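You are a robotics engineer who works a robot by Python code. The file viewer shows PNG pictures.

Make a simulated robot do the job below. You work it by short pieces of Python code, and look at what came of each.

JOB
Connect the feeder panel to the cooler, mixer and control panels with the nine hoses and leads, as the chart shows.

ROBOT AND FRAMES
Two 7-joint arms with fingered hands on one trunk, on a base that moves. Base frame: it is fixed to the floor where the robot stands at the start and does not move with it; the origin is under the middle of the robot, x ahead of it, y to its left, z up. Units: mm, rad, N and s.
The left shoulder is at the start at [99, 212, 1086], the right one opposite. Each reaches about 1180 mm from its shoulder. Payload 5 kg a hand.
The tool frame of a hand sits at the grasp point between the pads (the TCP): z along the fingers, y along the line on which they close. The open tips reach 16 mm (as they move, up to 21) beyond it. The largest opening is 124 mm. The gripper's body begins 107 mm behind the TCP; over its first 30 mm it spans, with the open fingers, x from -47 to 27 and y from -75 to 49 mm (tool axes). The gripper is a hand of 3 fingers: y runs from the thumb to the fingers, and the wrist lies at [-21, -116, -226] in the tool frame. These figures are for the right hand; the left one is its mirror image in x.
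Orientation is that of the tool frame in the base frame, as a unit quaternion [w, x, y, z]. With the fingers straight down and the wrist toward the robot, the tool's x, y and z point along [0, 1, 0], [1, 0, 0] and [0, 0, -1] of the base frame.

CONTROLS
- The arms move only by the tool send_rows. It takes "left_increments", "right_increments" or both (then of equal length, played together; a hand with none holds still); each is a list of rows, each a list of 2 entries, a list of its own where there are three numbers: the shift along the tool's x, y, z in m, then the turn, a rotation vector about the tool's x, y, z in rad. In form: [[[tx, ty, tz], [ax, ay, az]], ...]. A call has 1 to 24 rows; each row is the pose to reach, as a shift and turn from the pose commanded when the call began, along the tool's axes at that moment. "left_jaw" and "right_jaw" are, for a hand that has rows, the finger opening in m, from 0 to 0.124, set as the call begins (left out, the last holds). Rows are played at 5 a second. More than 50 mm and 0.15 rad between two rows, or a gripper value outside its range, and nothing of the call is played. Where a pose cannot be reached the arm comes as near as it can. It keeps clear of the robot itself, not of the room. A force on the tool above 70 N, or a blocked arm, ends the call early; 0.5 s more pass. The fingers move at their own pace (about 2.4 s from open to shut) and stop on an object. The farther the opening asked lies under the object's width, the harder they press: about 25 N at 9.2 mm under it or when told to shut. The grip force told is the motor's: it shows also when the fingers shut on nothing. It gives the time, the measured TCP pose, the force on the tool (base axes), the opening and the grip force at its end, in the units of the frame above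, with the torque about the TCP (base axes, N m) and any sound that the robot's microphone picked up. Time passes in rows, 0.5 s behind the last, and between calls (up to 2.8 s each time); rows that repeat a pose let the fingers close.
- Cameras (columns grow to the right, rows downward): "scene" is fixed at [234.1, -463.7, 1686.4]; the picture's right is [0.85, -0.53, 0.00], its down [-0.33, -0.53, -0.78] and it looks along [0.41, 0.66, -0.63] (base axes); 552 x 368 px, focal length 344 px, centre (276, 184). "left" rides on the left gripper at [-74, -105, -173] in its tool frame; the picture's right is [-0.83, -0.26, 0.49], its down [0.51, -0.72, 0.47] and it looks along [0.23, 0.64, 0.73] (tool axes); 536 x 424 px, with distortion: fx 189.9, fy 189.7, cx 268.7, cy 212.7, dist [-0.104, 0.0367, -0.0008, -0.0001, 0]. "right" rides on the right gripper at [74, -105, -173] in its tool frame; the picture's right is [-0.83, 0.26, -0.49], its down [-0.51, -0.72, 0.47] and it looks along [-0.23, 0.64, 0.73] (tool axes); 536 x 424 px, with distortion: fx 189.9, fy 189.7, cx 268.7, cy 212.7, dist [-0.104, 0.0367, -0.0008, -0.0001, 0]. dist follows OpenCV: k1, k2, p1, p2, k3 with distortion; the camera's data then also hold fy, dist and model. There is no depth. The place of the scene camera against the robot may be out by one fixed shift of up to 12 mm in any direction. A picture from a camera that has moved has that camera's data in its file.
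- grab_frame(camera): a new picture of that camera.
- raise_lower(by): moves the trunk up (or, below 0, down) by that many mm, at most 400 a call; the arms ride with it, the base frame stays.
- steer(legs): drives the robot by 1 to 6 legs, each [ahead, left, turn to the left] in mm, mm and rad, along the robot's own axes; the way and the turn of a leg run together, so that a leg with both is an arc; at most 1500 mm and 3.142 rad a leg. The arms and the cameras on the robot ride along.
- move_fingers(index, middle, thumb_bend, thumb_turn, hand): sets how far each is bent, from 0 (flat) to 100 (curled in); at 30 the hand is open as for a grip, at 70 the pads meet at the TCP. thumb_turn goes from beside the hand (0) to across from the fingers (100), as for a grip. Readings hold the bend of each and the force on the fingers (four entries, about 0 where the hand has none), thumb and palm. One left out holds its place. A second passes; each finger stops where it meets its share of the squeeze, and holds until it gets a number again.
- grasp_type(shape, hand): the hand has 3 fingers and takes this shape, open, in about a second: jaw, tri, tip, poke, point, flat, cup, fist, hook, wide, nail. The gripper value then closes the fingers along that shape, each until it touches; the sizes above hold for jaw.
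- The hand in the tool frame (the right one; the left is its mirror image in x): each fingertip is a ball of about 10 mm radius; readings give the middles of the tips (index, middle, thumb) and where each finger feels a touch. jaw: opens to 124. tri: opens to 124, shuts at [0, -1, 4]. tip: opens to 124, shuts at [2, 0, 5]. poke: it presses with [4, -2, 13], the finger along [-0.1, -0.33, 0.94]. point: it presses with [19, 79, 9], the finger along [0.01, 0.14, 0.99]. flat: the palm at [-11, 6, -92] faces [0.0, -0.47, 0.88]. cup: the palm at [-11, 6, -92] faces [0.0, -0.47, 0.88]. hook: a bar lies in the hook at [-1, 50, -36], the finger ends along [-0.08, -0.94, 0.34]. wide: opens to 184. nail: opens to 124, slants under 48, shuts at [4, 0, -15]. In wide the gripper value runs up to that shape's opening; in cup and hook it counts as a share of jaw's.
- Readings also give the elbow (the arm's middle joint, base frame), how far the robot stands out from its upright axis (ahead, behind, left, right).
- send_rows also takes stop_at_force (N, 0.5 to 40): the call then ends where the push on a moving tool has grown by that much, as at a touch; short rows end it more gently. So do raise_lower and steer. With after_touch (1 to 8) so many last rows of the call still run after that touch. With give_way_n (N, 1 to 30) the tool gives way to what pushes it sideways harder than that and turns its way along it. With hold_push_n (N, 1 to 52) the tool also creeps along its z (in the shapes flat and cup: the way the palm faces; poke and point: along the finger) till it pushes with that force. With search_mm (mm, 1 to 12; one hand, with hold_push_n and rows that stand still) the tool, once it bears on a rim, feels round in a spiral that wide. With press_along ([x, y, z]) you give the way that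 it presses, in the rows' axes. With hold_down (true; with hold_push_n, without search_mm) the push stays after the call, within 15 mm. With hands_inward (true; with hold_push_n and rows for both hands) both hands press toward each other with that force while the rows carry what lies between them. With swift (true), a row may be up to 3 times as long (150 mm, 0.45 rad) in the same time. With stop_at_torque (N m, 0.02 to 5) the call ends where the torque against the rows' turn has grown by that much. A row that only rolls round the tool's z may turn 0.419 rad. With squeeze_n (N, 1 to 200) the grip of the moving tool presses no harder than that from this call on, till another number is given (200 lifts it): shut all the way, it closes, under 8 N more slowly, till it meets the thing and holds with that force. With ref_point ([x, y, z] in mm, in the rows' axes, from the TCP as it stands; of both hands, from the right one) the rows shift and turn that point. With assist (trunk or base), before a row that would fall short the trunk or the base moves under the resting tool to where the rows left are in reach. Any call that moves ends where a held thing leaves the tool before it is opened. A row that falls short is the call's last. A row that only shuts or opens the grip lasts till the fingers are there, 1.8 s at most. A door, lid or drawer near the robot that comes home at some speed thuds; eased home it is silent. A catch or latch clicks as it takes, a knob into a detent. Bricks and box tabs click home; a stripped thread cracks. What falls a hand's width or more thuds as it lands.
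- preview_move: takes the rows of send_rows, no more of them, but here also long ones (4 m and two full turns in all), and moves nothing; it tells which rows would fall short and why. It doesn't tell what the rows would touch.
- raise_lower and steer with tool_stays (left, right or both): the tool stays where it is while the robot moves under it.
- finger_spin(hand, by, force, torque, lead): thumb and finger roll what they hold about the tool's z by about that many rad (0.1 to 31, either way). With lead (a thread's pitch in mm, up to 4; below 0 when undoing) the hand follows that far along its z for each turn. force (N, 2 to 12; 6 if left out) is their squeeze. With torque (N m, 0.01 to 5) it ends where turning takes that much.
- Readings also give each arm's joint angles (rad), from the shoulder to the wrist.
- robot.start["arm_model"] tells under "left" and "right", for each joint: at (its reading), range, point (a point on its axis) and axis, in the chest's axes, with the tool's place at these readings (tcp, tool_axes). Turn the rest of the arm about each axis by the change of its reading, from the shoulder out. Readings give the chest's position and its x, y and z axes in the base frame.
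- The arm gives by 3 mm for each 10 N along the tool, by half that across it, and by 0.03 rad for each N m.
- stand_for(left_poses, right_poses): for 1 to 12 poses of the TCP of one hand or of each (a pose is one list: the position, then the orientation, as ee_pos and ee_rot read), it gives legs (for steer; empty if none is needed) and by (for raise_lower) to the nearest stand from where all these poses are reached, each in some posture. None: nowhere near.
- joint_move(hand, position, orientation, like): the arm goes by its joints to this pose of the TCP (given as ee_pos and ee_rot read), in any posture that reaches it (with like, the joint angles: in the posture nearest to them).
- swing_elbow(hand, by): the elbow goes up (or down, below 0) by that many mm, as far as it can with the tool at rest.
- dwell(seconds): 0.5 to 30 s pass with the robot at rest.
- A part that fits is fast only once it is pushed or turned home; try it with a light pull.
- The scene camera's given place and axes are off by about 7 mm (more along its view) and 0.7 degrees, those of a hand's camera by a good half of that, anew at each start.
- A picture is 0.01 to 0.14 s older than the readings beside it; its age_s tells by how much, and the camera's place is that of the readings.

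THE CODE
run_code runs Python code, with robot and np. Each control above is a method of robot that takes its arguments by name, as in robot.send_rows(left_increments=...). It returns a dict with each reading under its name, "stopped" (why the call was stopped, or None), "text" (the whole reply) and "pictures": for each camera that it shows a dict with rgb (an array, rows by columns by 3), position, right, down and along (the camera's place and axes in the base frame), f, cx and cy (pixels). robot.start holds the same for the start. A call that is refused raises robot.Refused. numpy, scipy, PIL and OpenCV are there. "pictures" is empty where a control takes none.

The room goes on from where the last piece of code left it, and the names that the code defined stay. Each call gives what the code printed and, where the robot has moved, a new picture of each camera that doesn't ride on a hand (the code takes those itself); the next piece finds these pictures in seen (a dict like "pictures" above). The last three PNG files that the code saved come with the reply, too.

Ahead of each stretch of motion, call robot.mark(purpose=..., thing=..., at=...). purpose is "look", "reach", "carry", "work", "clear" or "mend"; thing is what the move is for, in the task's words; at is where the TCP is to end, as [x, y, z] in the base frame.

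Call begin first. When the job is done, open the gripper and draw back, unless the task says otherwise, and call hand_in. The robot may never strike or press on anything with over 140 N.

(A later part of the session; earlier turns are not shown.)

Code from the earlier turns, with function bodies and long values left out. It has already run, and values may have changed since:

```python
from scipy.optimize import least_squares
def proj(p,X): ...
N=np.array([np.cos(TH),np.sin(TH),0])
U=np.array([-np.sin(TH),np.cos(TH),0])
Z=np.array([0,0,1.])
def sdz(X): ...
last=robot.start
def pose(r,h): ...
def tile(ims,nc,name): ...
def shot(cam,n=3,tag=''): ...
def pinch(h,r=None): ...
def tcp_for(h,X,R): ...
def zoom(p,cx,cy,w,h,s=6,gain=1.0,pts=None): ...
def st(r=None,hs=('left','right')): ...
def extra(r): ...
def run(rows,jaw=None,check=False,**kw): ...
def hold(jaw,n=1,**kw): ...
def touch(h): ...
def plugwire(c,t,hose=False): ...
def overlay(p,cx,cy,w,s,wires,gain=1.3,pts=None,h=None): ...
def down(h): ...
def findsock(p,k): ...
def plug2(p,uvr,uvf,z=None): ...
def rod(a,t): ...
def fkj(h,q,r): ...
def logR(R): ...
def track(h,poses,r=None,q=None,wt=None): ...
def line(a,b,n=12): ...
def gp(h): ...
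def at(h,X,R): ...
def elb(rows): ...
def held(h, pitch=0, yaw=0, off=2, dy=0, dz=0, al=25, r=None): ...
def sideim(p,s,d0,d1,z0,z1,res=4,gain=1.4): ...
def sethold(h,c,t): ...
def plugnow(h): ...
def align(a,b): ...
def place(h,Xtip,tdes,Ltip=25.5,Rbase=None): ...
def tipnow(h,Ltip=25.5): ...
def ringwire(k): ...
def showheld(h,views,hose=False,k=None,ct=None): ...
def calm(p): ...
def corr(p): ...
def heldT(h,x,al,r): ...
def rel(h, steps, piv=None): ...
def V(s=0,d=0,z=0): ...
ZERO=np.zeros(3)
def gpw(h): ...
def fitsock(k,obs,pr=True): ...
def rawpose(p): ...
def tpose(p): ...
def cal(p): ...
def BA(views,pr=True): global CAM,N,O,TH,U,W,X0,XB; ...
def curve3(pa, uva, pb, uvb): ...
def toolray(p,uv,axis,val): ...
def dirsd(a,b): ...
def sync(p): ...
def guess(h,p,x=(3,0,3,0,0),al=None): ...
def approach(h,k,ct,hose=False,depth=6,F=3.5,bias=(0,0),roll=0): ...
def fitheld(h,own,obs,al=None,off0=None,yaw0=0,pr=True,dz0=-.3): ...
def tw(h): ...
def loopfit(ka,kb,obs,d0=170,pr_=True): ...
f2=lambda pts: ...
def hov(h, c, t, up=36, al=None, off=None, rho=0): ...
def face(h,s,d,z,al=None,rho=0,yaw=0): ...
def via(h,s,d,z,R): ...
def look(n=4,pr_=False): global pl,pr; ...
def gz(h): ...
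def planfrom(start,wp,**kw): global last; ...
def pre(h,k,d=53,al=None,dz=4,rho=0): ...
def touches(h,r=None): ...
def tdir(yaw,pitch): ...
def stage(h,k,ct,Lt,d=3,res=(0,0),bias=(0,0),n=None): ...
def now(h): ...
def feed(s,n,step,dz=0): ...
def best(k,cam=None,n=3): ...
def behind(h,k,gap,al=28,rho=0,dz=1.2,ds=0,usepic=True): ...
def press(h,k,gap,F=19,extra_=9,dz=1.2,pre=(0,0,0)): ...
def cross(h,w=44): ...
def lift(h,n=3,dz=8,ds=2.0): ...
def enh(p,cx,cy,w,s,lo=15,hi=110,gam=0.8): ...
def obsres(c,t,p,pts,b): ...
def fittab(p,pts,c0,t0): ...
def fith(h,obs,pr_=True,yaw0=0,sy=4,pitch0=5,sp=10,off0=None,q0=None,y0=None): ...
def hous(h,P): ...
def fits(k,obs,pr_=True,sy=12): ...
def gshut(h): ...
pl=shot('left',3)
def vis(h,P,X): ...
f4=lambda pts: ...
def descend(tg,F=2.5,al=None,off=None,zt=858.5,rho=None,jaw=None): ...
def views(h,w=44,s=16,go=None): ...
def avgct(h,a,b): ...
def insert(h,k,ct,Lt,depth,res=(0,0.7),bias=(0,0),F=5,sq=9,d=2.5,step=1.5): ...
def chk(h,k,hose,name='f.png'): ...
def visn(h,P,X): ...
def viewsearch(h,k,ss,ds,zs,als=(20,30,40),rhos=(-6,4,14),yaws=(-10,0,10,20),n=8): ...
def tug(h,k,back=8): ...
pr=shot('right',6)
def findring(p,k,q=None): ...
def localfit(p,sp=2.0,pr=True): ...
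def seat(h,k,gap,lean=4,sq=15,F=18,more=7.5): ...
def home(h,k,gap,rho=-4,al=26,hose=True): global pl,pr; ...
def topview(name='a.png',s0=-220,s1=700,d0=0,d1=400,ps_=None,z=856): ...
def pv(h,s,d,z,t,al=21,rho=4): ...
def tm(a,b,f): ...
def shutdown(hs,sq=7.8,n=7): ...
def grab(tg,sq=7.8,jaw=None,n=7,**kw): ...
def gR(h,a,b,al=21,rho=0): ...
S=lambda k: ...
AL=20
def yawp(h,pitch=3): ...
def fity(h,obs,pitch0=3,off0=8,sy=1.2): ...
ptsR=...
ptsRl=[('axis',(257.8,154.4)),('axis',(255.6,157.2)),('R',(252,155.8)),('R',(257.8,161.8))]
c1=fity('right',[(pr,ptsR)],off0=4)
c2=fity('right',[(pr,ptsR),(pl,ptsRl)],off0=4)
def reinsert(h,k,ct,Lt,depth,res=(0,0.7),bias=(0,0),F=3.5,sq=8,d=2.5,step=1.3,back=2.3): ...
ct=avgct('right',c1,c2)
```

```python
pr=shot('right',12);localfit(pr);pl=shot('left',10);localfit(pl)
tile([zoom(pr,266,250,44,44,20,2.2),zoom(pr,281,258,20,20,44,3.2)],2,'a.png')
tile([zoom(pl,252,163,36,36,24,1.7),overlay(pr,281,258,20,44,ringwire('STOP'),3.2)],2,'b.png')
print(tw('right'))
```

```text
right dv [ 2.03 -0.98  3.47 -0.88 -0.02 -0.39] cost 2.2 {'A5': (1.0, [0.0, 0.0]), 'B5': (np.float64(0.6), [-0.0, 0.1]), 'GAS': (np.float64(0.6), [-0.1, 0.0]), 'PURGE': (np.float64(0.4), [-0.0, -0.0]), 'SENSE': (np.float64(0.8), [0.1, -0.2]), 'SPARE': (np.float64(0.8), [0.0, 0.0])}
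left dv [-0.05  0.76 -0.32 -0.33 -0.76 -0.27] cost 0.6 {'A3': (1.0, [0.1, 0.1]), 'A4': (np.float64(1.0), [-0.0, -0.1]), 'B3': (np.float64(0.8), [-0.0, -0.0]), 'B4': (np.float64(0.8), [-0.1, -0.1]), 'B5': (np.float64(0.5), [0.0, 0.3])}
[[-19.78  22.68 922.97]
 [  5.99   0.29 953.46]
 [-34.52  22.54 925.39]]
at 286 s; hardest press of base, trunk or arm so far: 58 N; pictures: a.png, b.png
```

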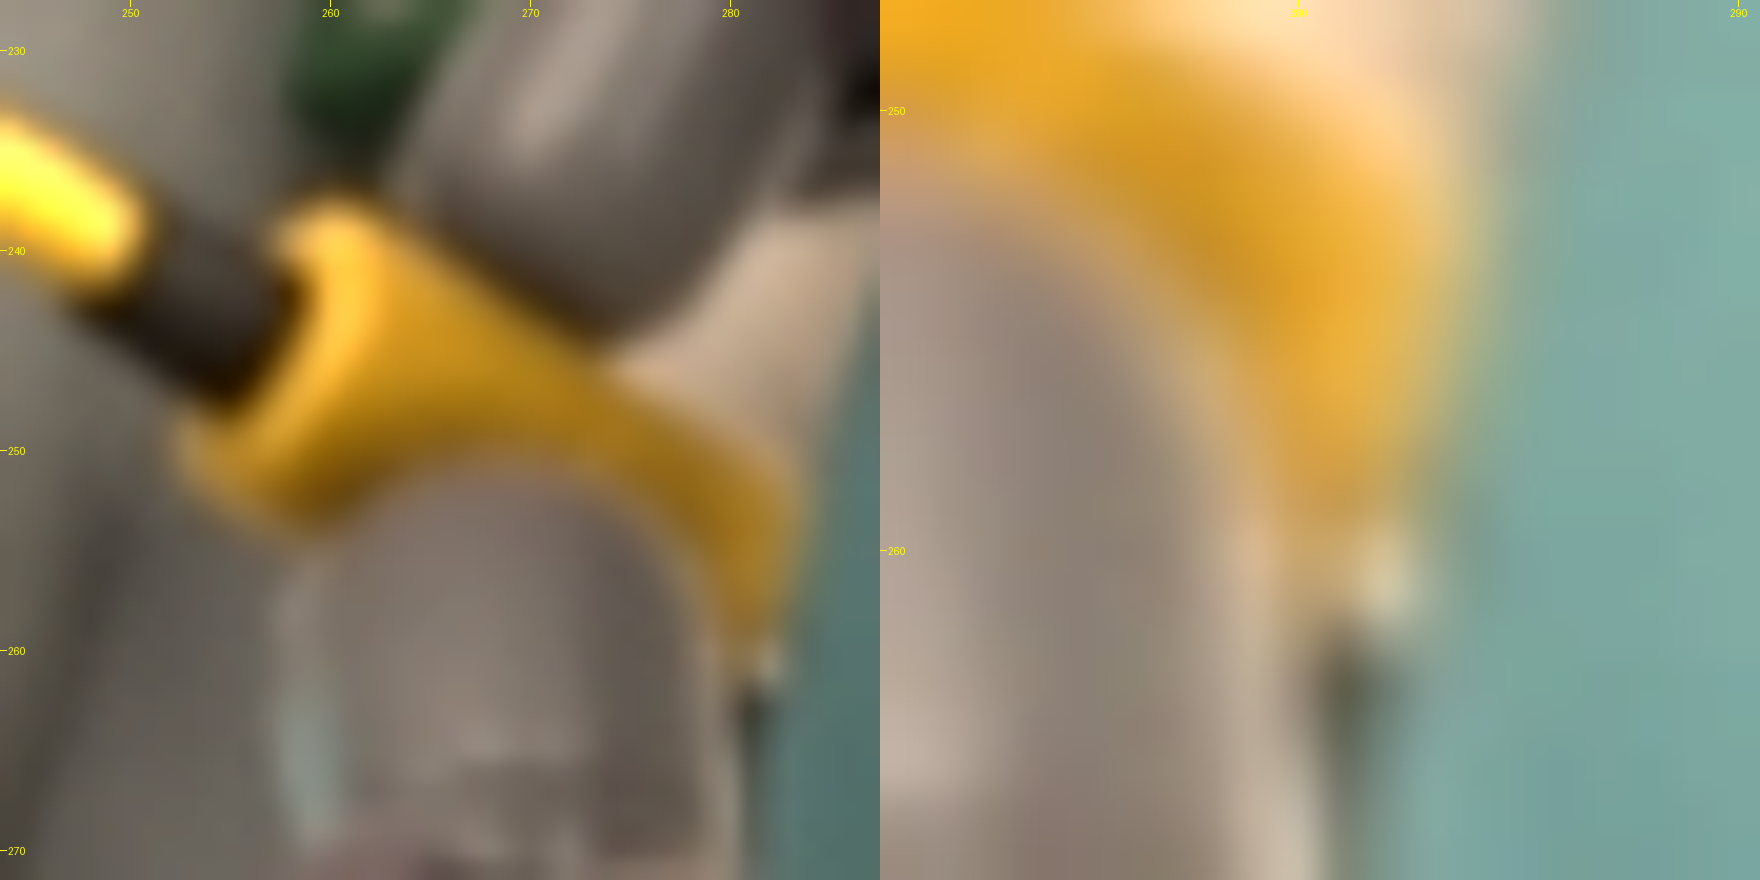

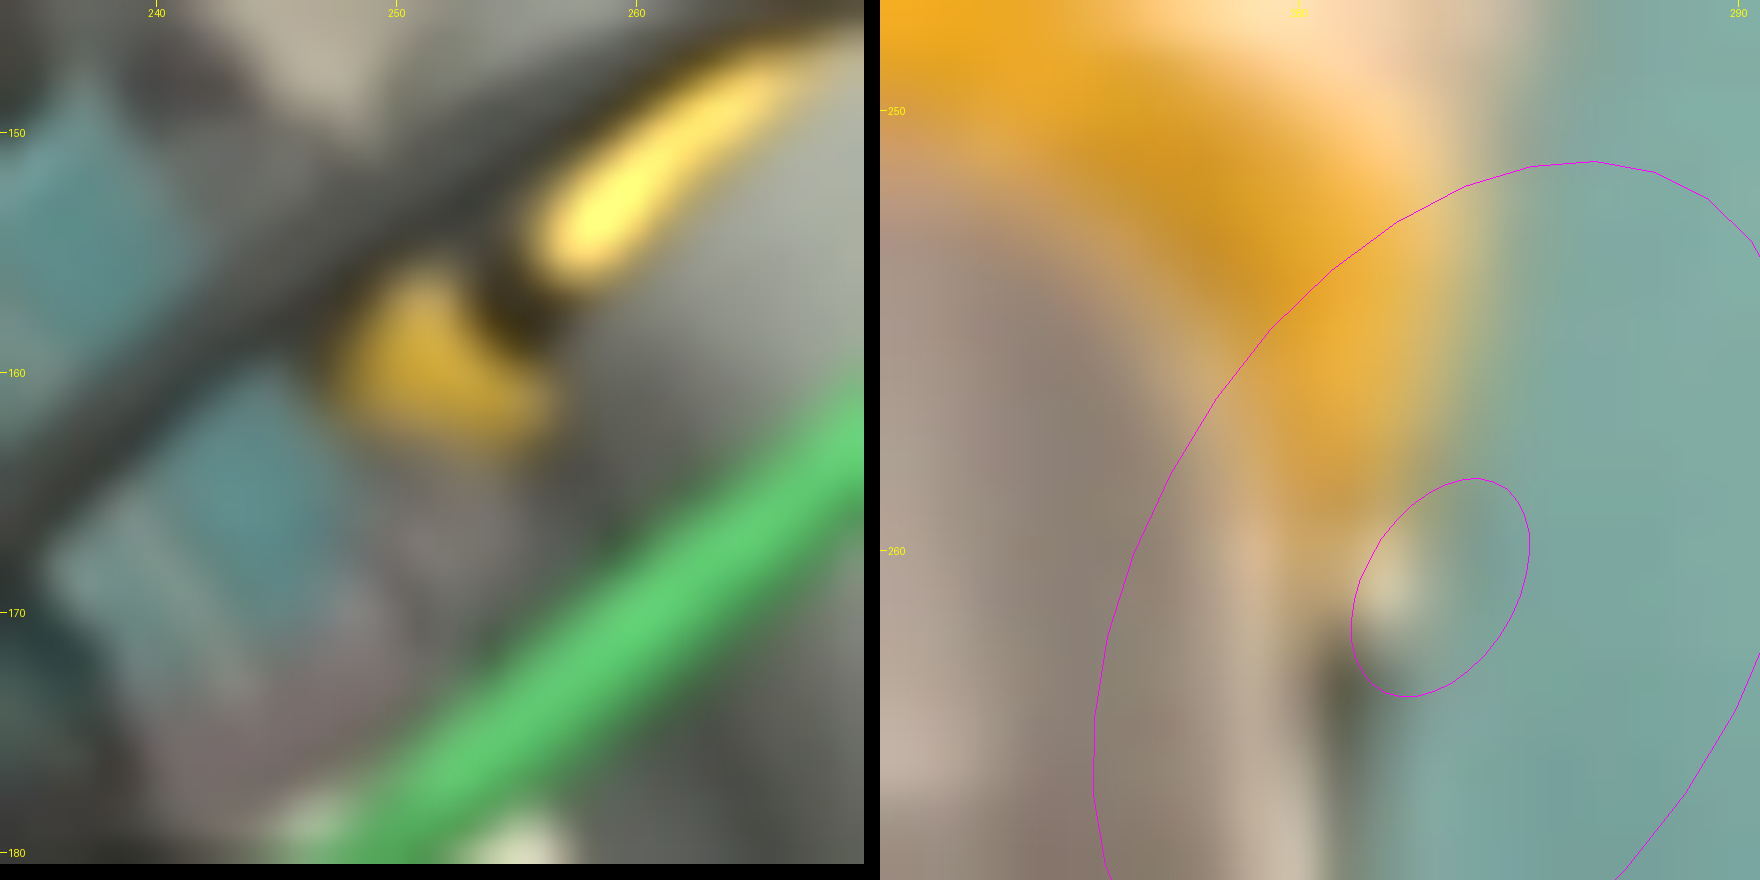

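```python
ptsR=[('R',(260.3,236.9)),('R',(257.5,238.5)),('R',(252.1,249.3)),('R',(253,251.7)),('edge',(256.5,254)),('edge',(264,238.8)),('edge',(270,243)),('edge',(276,246.9)),('edge',(280,249.4)),('axis',(248.5,238.3)),('axis',(254,242.5)),('F',(283.3,252.3)),('F',(281.4,259.8)),('F',(280.2,262)),('axis',(282,260.7))]
ptsRl=[('axis',(257.8,154.4)),('axis',(255.1,157.2)),('R',(251.3,155.4)),('R',(256.8,161.3)),('edge',(248.5,157.8)),('edge',(255,163.6))]
for FIL,HL_ in ((1,15),(1.5,15),(2.5,15)):
    print(FIL)
    c1=fity('right',[(pr,ptsR)],off0=2,sy=3)
    c2=fity('right',[(pr,ptsR),(pl,ptsRl)],off0=2,sy=3)
    print(sdz(c1[0]+25.5*c1[1]),sdz(c2[0]+25.5*c2[1]),S('STOP'))
FIL=1.5;c2=fity('right',[(pr,ptsR),(pl,ptsRl)],off0=2,sy=3)
tile([overlay(pr,266,250,44,20,plugwire(*c2),2.0),overlay(pl,252,163,36,24,plugwire(*c2),1.7)],2,'a.png')
```

```text
1
yaw prior 5.9
right pitch,yaw,off,dy,dz [10.9   2.07 -0.17 -0.63  0.71] bias [0.1  0.03] cost 16.9 
  tip(27) [-28.1   -0.89 926.68] +- [0.85 0.68 1.41] dir(s,z) deg [-2.29  6.14] tool c,t [  5.09  -3.11 -10.64] [-0.99  0.04  0.16]
yaw prior 5.9
right pitch,yaw,off,dy,dz [10.48  2.31 -0.54 -0.86  1.07] bias [ 0.17  0.09  0.19 -0.34] cost 21.0 
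  tip(27) [-28.21  -0.46 926.86] +- [0.67 0.59 1.03] dir(s,z) deg [-2.08  5.71] tool c,t [  5.41  -3.37 -11.1 ] [-0.99  0.04  0.17]
[-28.04   0.6  926.52] [-28.15   1.03 926.71] [-26.22   0.   922.4 ]
1.5
yaw prior 5.9
right pitch,yaw,off,dy,dz [12.34  1.18 -0.4  -0.79  0.99] bias [0.1  0.04] cost 20.9 
  tip(27) [-28.54  -0.64 927.53] +- [0.88 0.67 1.46] dir(s,z) deg [-3.07  7.63] tool c,t [  5.18  -3.2  -10.82] [-0.99  0.02  0.13]
yaw prior 5.9
right pitch,yaw,off,dy,dz [11.34  1.78 -0.8  -1.04  1.4 ] bias [ 0.19  0.12  0.24 -0.36] cost 25.3 
  tip(27) [-28.54  -0.17 927.5 ] +- [0.67 0.59 1.04] dir(s,z) deg [-2.54  6.6 ] tool c,t [  5.57  -3.52 -11.37] [-0.99  0.03  0.15]
[-28.46   0.85 927.33] [-28.47   1.32 927.33] [-26.22   0.   922.4 ]
2.5
yaw prior 5.9
right pitch,yaw,off,dy,dz [14.75 -0.26 -0.83 -1.13  1.61] bias [0.1  0.08] cost 32.5 
  tip(27) [-29.29  -0.08 929.05] +- [0.92 0.66 1.55] dir(s,z) deg [-4.34 10.13] tool c,t [  5.4   -3.41 -11.24] [-1.   -0.    0.09]
yaw prior 5.9
right pitch,yaw,off,dy,dz [12.91  0.86 -1.26 -1.39  2.03] bias [ 0.22  0.17  0.35 -0.38] cost 37.8 
  tip(27) [-29.12   0.39 928.69] +- [0.67 0.59 1.04] dir(s,z) deg [-3.35  8.23] tool c,t [  5.86  -3.78 -11.89] [-0.99  0.01  0.12]
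[-29.18   1.39 928.79] [-29.03   1.87 928.48] [-26.22   0.   922.4 ]
yaw prior 5.9
right pitch,yaw,off,dy,dz [11.34  1.78 -0.8  -1.04  1.4 ] bias [ 0.19  0.12  0.24 -0.36] cost 25.3 
  tip(27) [-28.54  -0.17 927.5 ] +- [0.67 0.59 1.04] dir(s,z) deg [-2.54  6.6 ] tool c,t [  5.57  -3.52 -11.37] [-0.99  0.03  0.15]
at 286 s; hardest press of base, trunk or arm so far: 58 N; pictures: a.png
```

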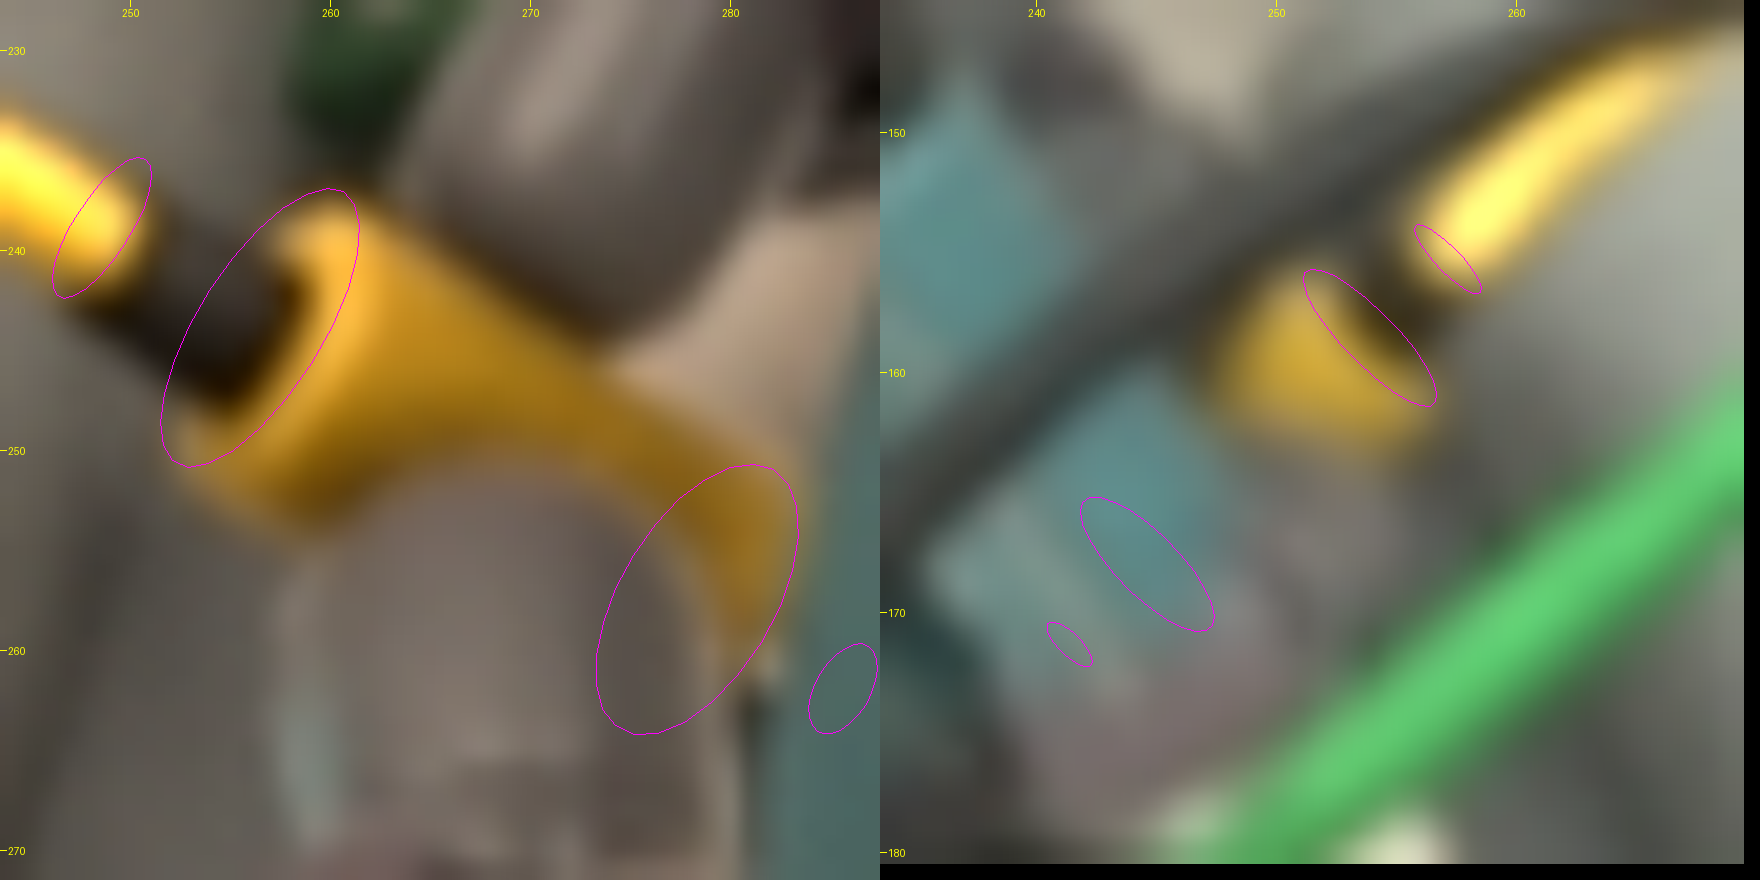

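```python
FIL=1.0
pts2=[q for q in ptsR if q[0]!='F']
ca=fity('right',[(pr,pts2),(pl,ptsRl)],off0=2,sy=3)
cb=fity('right',[(pr,ptsR),(pl,ptsRl)],off0=2,sy=3)
ct=avgct('right',ca,cb);print(sdz(ct[0]+25.5*ct[1]))
def restage(h,k,ct,Lt,res,bias=(0,0),d=3,back=2.3,sq=8):
    s_,pv=stage(h,k,ct,Lt,d,res,bias,n=3);b=-N*back
    s_=[(b,ZERO)]+[(b+(s_[-1][0]-b)*f,s_[-1][1]*f) for f in (.45,.85,1)]
    rows={h:rel(h,s_,pv)};elb(rows);print('housing',hous(h,rows[h][-1]).round())
    robot.mark(purpose='mend',thing=f'plug into {k}',at=list(rows[h][-1][0].round(1)))
    r=run(rows,jaw={h:0},squeeze_n=sq);st(hs=[h]);touch(h);look(10);c,t=now(h);print('tip if unslipped',sdz(c+Lt*t).round(1),np.degrees([t@U,t@Z]).round(1))
restage('right','STOP',ct,25.5,(2.5,10))
c=now('right')
tile([overlay(pr,266,250,44,20,plugwire(*c)+ringwire('STOP')[1:],2.0),overlay(pl,252,163,36,24,plugwire(*c),1.7),zoom(pr,266,250,44,44,20,2.0),zoom(pl,252,163,36,36,24,1.7)],2,'a.png')
```

```text
yaw prior 5.9
right pitch,yaw,off,dy,dz [ 7.49  4.   -0.6  -0.34  0.1 ] bias [ 0.13  0.02  0.15 -0.3 ] cost 16.0 
  tip(27) [-27.2   -0.36 924.68] +- [0.73 0.61 1.23] dir(s,z) deg [-0.59  2.62] tool c,t [  5.83  -3.04 -10.49] [-0.97  0.07  0.22]
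yaw prior 5.9
right pitch,yaw,off,dy,dz [10.48  2.31 -0.54 -0.86  1.07] bias [ 0.17  0.09  0.19 -0.34] cost 21.0 
  tip(27) [-28.21  -0.46 926.86] +- [0.67 0.59 1.03] dir(s,z) deg [-2.08  5.71] tool c,t [  5.41  -3.37 -11.1 ] [-0.99  0.04  0.17]
[-27.67   1.07 925.66]
right shift [ 1.5  1.9 -3.3] turn 7.0
right 4 rows; elbow min z [-276.  492. 1225.] end [-276.  492. 1225.] margin 0.66
housing [ -82.   28. 1097.]
t 287.4 stopped: None
right pinch [-26.9  29.3 923.5] F(s,d,z) [-0.6  0.4  0.5] gap 8.0 grip 3.5 tips [5.8, 11.7, -15.0] [2.6, -17.0, -15.4] ff [2.9, 0.0, 0.0, 0.0, 3.0, 0.0] elbow [-276.  495. 1223.] q [2.04, 0.703, -1.787, 1.143, 2.171, -0.852, -1.491]
['right_touch: [[1.9, 4.8, -9.3], -, [1.2, -9.0, -10.3]]']
left 5 sockets; pinch pic [ 211.    50.6 1003.2] read [ 210.9   51.4 1003.1]
right 4 sockets; pinch pic [-25.9  29.  922.9] read [-26.9  29.3 923.5]
tip if unslipped [-25.7   3.6 922.9] [ 2.2 10.2]
at 288 s; hardest press of base, trunk or arm so far: 58 N; pictures: scene, a.png
```

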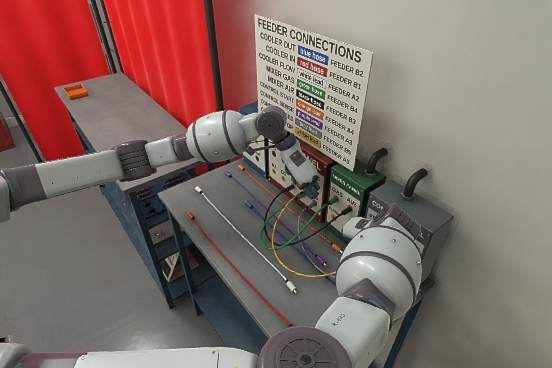

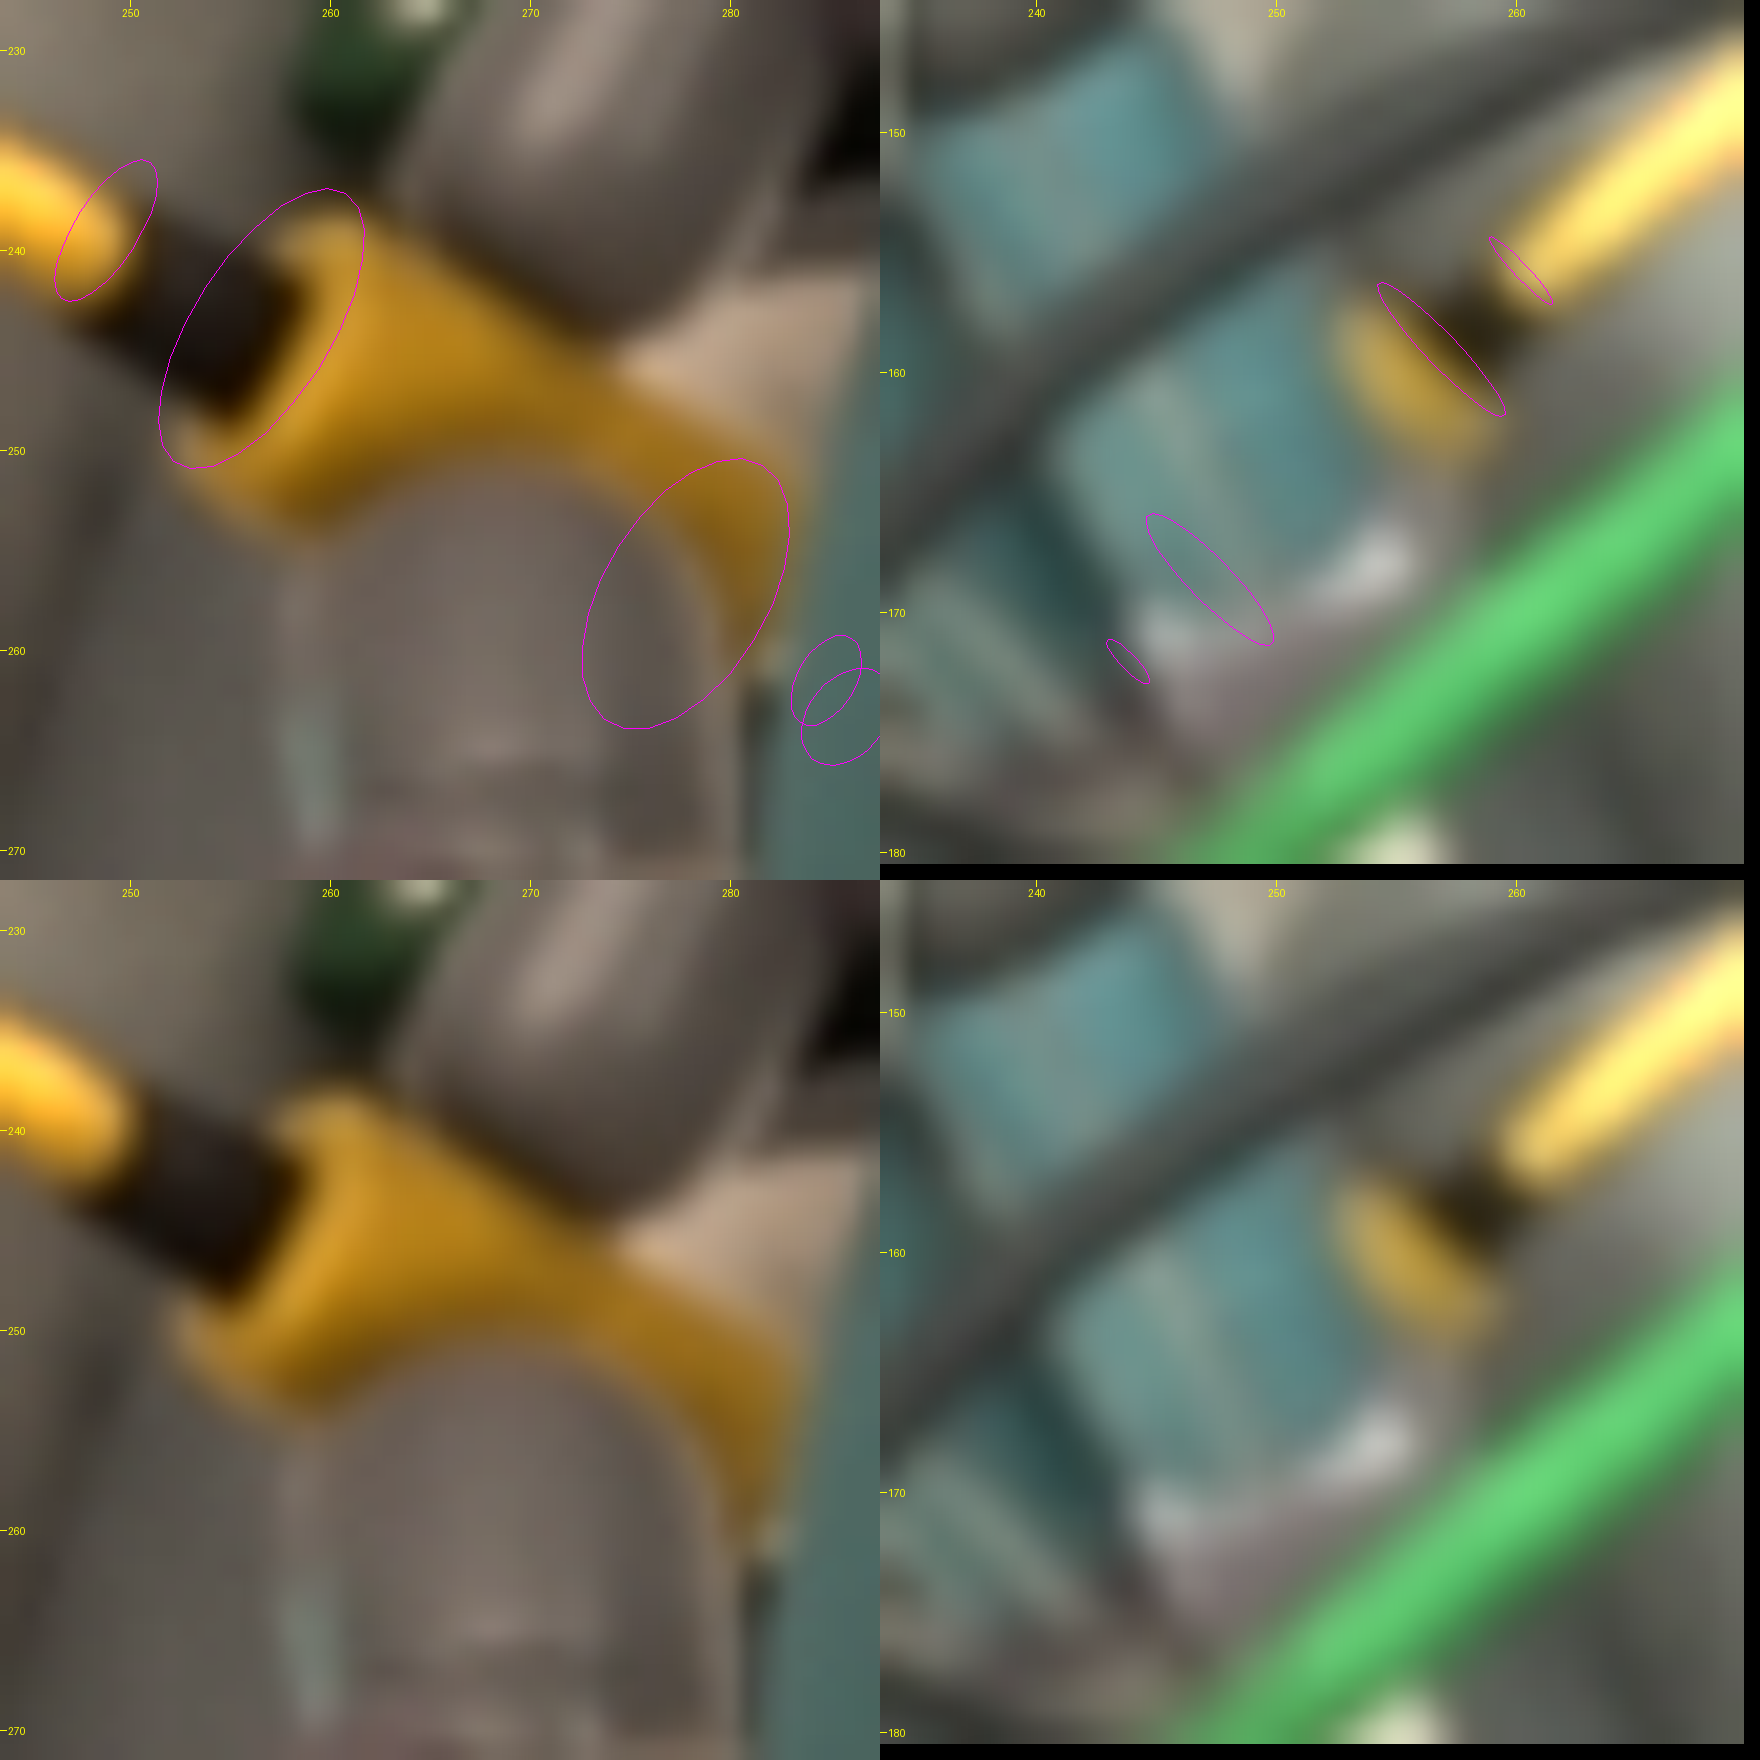

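```python
from scipy.ndimage import map_coordinates
def yel(p): a=p['rgb'].astype(float);return np.clip((a[...,0]+a[...,1])/2-a[...,2]-25,0,None)
def cline(p,uv0,ang,L=16,f=yel,hw=5):
    im=f(p);d=np.array([np.cos(np.radians(ang)),np.sin(np.radians(ang))]);q=np.array(uv0,float);out=[]
    for i in range(L):
        n=np.array([-d[1],d[0]]);k=np.linspace(-hw,hw,41);P=q+k[:,None]*n;v=map_coordinates(im,[P[:,1],P[:,0]],order=3);v=np.clip(v-.3*v.max(),0,None)
        q=q+n*(v@k)/v.sum();out.append(q.copy())
        if len(out)>4: d=out[-1]-out[-5];d/=np.linalg.norm(d)
        q=q+d
    return np.array(out)
A=cline(pr,(246.5,237.3),-146,45);B=cline(pl,(261.7,154.4),-40,16,hw=3)
print(A[::4].round(1).tolist());print(B[::2].round(1).tolist())
def cabfit(obs,X0,t0):
    def mk(x):
        e1=np.cross(t0,Z);e1/=np.linalg.norm(e1);e2=np.cross(e1,t0);s=np.linspace(-8,75,84)[:,None]
        return X0-s*t0+(x[0]+x[2]*s+x[4]*s*s/2e3)*e1+(x[1]+x[3]*s+x[5]*s*s/2e3)*e2
    def f(x):
        res=[]
        for p,pts in obs:
            uv=proj(cal(p),mk(x));A_,D=uv[:-1],np.diff(uv,axis=0)
            for q in pts:
                t=np.clip(((q-A_)*D).sum(1)/(D*D).sum(1),0,1);e=A_+t[:,None]*D-q;i=(e*e).sum(1).argmin();res.append((D[i,0]*e[i,1]-D[i,1]*e[i,0])/np.linalg.norm(D[i])/.1)
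        return np.r_[res,x[4]/8,x[5]/8]
    s=least_squares(f,np.zeros(6));Q=mk(s.x)
    for i in (0,8,18,28,48): t=Q[i]-Q[i+1];t/=np.linalg.norm(t);print(i-8,sdz(Q[i]).round(1),np.degrees(np.arcsin([t@U,t@Z])).round(1))
    print('cost %.1f'%s.cost,s.x)
c,t=now('right');cabfit([(pr,A),(pl,B)],c-25*t,t);print('model',sdz(c-25*t).round(1))
ptsR=[('R',(260.3,237.5)),('R',(257.5,239)),('R',(252,249.6)),('R',(253,251.9)),('edge',(256.5,254.2)),('edge',(264,239)),('edge',(270,243.2)),('edge',(276,246.8)),('edge',(280,249.2)),('axis',(248.2,238.7)),('axis',(253.8,243)),('F',(283.3,252)),('F',(281.4,259.6)),('F',(280.3,261.8)),('axis',(282,260.5))]
ptsRl=[('axis',(260.6,155.6)),('axis',(258,158.2)),('R',(254.2,156.8)),('R',(259.5,162.2))]
pts2=[q for q in ptsR if q[0]!='F']
ca=fity('right',[(pr,pts2),(pl,ptsRl)],off0=0,sy=3,pitch0=8)
cb=fity('right',[(pr,ptsR),(pl,ptsRl)],off0=0,sy=3,pitch0=8)
```

```text
[[245.7, 238.5], [242.2, 236.5], [238.7, 234.5], [235.2, 232.6], [231.7, 230.7], [228.2, 228.7], [224.9, 226.6], [221.5, 224.3], [218.2, 222.1], [215.0, 219.8], [211.8, 217.3], [208.6, 214.9]]
[[262.0, 154.8], [263.5, 153.5], [265.1, 152.2], [266.7, 151.0], [268.3, 149.8], [269.9, 148.6], [271.5, 147.5], [273.2, 146.3]]
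-8 [-27.   45.5 915.6] [ 7.4 18.7]
0 [-27.9  53.1 913. ] [ 5.2 18.4]
10 [-28.6  62.7 909.8] [ 2.3 18.1]
20 [-28.7  72.3 906.7] [-0.6 17.8]
40 [-27.6  91.6 900.7] [-6.3 16.9]
cost 11.0 [ 0.23 -0.94  0.06 -0.14 -5.07  0.62]
model [-27.7  53.3 913.9]
yaw prior 6.1
right pitch,yaw,off,dy,dz [ 7.54  5.15 -0.07 -0.33 -0.65] bias [0.08 0.05 0.16 0.03] cost 10.6 
  tip(27) [-24.39   1.6  921.76] +- [0.84 0.64 1.46] dir(s,z) deg [4.1 8.7] tool c,t [ 5.41 -2.78 -9.99] [-0.97  0.09  0.21]
yaw prior 6.1
right pitch,yaw,off,dy,dz [10.74  3.36 -0.13 -0.8   0.26] bias [ 0.12  0.11  0.12 -0.09] cost 14.3 
  tip(27) [-25.44   1.74 924.04] +- [0.74 0.66 1.13] dir(s,z) deg [ 2.51 12.01] tool c,t [  5.05  -3.11 -10.63] [-0.99  0.06  0.16]
at 288 s; hardest press of base, trunk or arm so far: 58 N; pictures: none, as the robot has not moved
```

```python
stp=[(-.1,-1.5,0),(-.2,-3,0),(-.3,-4.2,-.2),(.3,-4.4,-1.3),(.8,-4.5,-2.4),(1.3,-4.7,-3.5),(.8,-5.1,-2.6),(0,-5.7,-1.3),(-.7,-6.4,0),(-1.1,-7.0,1.0)]
rows={'right':rel('right',[(V(*a),ZERO) for a in stp])}
robot.mark(purpose='work',thing='yellow plug into STOP',at=list(rows['right'][-1][0].round(1)))
r=run(rows,jaw={'right':0},squeeze_n=8,stop_at_force=3.5);st(hs=['right']);touch('right');look(10);c=now('right');print(sdz(c[0]+25.5*c[1]))
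tile([overlay(pr,266,250,44,20,plugwire(*c)+ringwire('STOP')[1:],2.0),overlay(pl,252,163,36,24,plugwire(*c),1.7),zoom(pr,266,250,44,44,20,2.0),zoom(pl,252,163,36,36,24,1.7)],2,'a.png')
```

```text
t 290.1 stopped: None
right pinch [-27.2  23.5 924.3] F(s,d,z) [ 0.1  2.7 -1.8] gap 7.8 grip 8.6 tips [6.3, 12.9, -14.3] [2.6, -15.6, -15.5] ff [5.8, 0.5, 0.0, 0.1, 6.0, 0.1] elbow [-271.  487. 1220.] q [2.032, 0.689, -1.773, 1.108, 2.175, -0.869, -1.504]
['right_touch: [[2.4, 7.2, -8.4], [-25.5, 31.2, -33.4], [-0.4, -8.7, -8.5]]']
left 5 sockets; pinch pic [ 210.9   50.7 1003.4] read [ 210.6   51.5 1003.4]
right 5 sockets; pinch pic [-25.9  21.2 923.1] read [-27.2  23.5 924.3]
[-26.79  -4.68 924.28]
at 290 s; hardest press of base, trunk or arm so far: 58 N; pictures: scene, a.png
```

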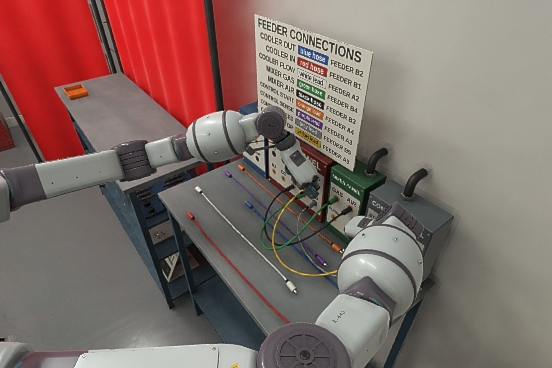

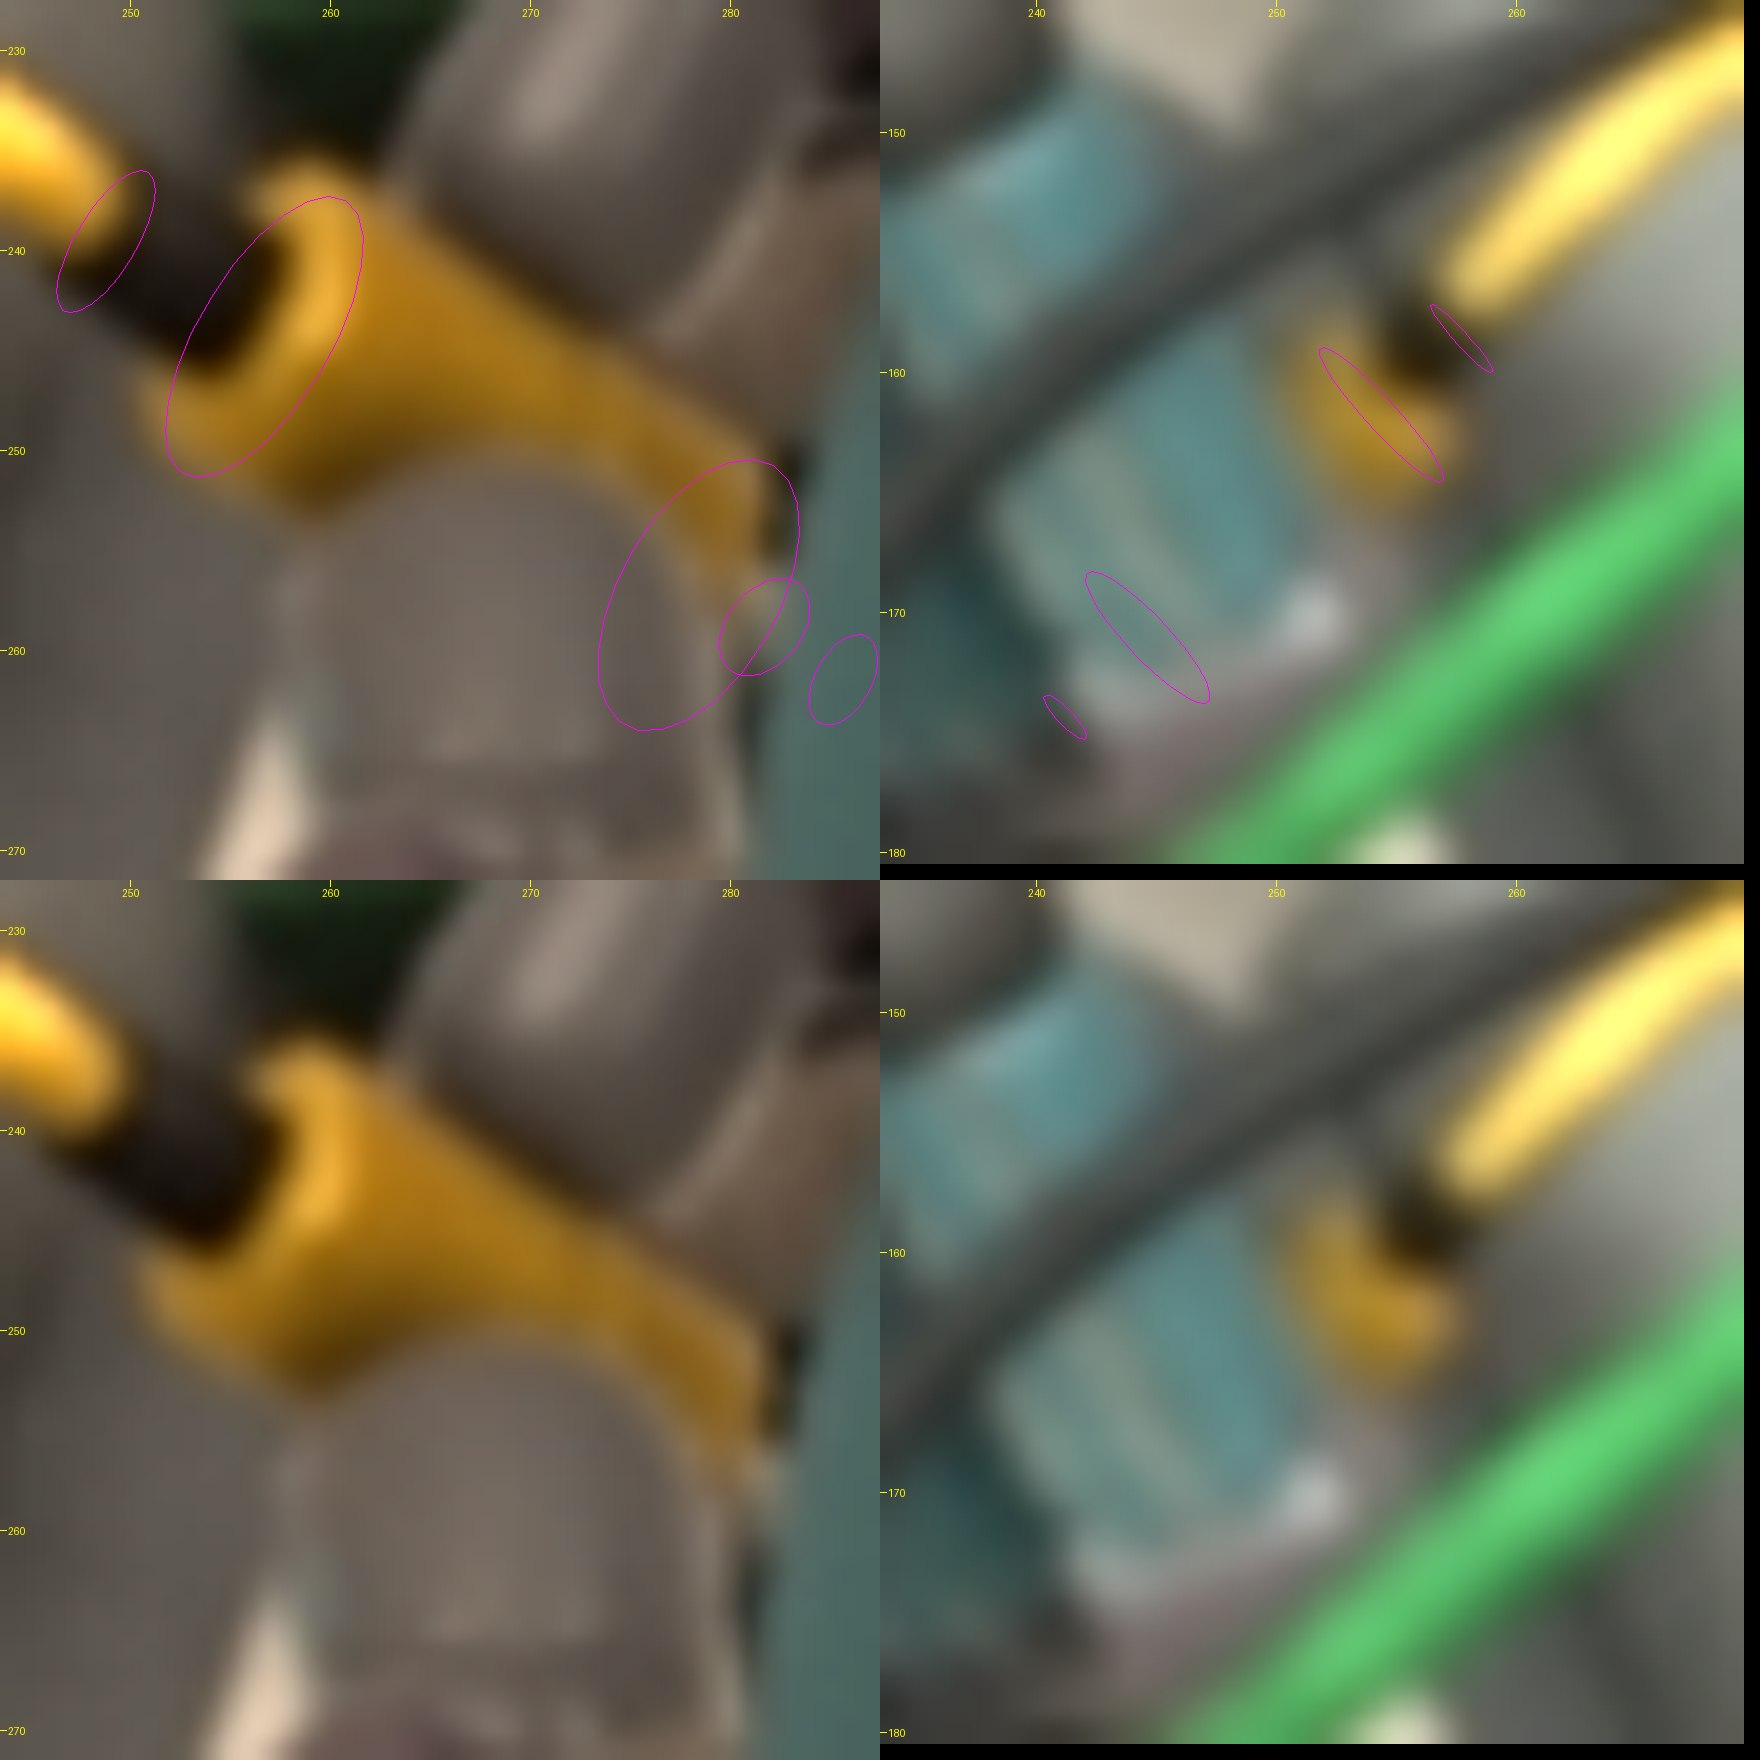

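```python
ptsR=[('R',(259,235.2)),('R',(256,236.8)),('R',(250.5,247.5)),('R',(251.8,250.2)),('edge',(255.5,252.5)),('edge',(263.5,237.6)),('edge',(270,242)),('edge',(276,246.1)),('edge',(279.5,248.6)),('axis',(247.5,236.5)),('axis',(252.8,240.7)),('F',(281.7,251.5)),('F',(281.3,255)),('F',(280,258.2)),('axis',(281.5,257.9))]
ptsRl=[('axis',(258.4,156.3)),('axis',(256,159)),('R',(252.3,157.6)),('R',(257.6,162.8)),('edge',(255.7,165))]
pts2=[q for q in ptsR if q[0]!='F']
ca=fity('right',[(pr,pts2),(pl,ptsRl)],off0=-2,sy=3,pitch0=4)
cb=fity('right',[(pr,ptsR),(pl,ptsRl)],off0=-2,sy=3,pitch0=4)
A=cline(pr,(245.5,235.3),-146,45);B=cline(pl,(259.5,155.1),-46,12,hw=3)
cabfit([(pr,A),(pl,B)],cb[0]-25*cb[1],cb[1])
print(tw('right'));localfit(pr)
cs=fits('STOP',[(pr,ptsR),(pl,ptsRl)])
```

```text
yaw prior 6.5
right pitch,yaw,off,dy,dz [ 2.89  7.68 -2.74 -0.29  0.16] bias [ 0.15  0.01  0.09 -0.34] cost 10.5 
  tip(27) [-23.88  -3.29 919.77] +- [0.72 0.65 1.23] dir(s,z) deg [6.4  3.93] tool c,t [  8.46  -2.1  -10.91] [-0.95  0.13  0.29]
yaw prior 6.5
right pitch,yaw,off,dy,dz [ 6.78  5.34 -2.58 -0.96  1.39] bias [ 0.21  0.12  0.01 -0.45] cost 16.6 
  tip(27) [-25.13  -3.57 922.44] +- [0.64 0.6  0.95] dir(s,z) deg [4.29 7.95] tool c,t [  7.82  -2.4  -11.48] [-0.97  0.09  0.23]
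-8 [-27.8  40.2 918. ] [ 8.4 10.3]
0 [-28.8  48.  916.5] [ 6.1 11.1]
10 [-29.6  57.8 914.5] [ 3.2 12.2]
20 [-30.   67.6 912.3] [ 0.3 13.3]
40 [-29.1  87.2 907.3] [-5.4 15.2]
cost 16.4 [-0.23  1.3   0.04 -0.05 -5.06 -1.88]
[[-19.11  19.01 918.52]
 [  6.34   1.54 950.56]
 [-34.98  16.85 920.54]]
right dv [ 0.77 -2.56  2.17 -0.47  0.21  0.96] cost 2.0 {'A5': (np.float64(1.0), [0.1, -0.0]), 'B5': (np.float64(0.9), [-0.1, 0.1]), 'GAS': (np.float64(0.4), [-0.1, 0.1]), 'SENSE': (1, [0.1, -0.1]), 'SPARE': (np.float64(0.8), [-0.1, -0.0])}
gap,yaw,pitch [8.64 3.63 8.72] mouth [ 0.16 -0.02] bias [ 0.36 -0.04 -0.04 -0.32] cost 19.4 sd [0.57 0.74 1.19]
at 290 s; hardest press of base, trunk or arm so far: 58 N; pictures: none, as the robot has not moved
```

```python
h='right';p_,R_=pose(last,h);piv=p_+R_@touches(h).mean(0)
stp=[(.5,-.6,1.0,2),(1,-1.3,2.0,4.5),(1.2,-2.1,2.7,7.5),(1.2,-3,3,10.5),(1.2,-4,3,13),(1.2,-5.2,3,15),(1.2,-6.5,3,16),(1.2,-7.8,3,16),(1.2,-9,3,16)]
rows={h:rel(h,[(V(*a[:3]),-U*np.radians(a[3])) for a in stp],piv)};elb(rows)
print(np.degrees(np.arcsin(rows[h][-1][1][:,2]@N)))
robot.mark(purpose='work',thing='yellow plug into STOP',at=list(rows[h][-1][0].round(1)))
r=run(rows,jaw={h:0},squeeze_n=10,stop_at_force=6,check=True);st(hs=[h]);touch(h);print(tw(h));look(10);c=now(h);print(sdz(c[0]+25.5*c[1]))
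tile([overlay(pr,266,250,44,20,ringwire('STOP'),2.0),zoom(pl,252,163,36,36,24,1.7)],2,'a.png')
```

```text
right 9 rows; elbow min z [-309.  519. 1213.] end [-309.  519. 1213.] margin 0.71
37.32640359006589
>> stopped in row 9 (right hand): the force on the tool changed by as much as was asked; the commanded pose now lies on the row's line, as far along as the tool got
t 292.6 stopped: stopped in row 9 (right hand): the force on the tool changed by as much as was asked; the commanded pose now lies on the row's line, as far along as the tool got
right pinch [-24.9  18.9 924.4] F(s,d,z) [-1.4  0.3 -1.4] gap 5.6 grip 9.8 tips [6.3, 12.9, -14.3] [2.6, -15.6, -15.5] ff [9.9, 0.0, 0.1, 0.0, 11.3, 0.0] elbow [-307.  522. 1213.] q [2.005, 0.792, -1.773, 1.311, 2.039, -0.564, -1.529]
['right_touch: [[1.9, 5.8, -6.1], -, [0.8, -9.0, -8.7]]']
[[-18.3   11.28 918.62]
 [-32.91  12.55 922.1 ]]
left 7 sockets; pinch pic [ 211.    50.6 1003.2] read [ 210.7   51.3 1003.2]
right 5 sockets; pinch pic [-25.1  17.8 924.2] read [-24.9  18.9 924.4]
[-24.39  -4.86 929.68]
at 293 s; hardest press of base, trunk or arm so far: 58 N; pictures: scene, a.png
```

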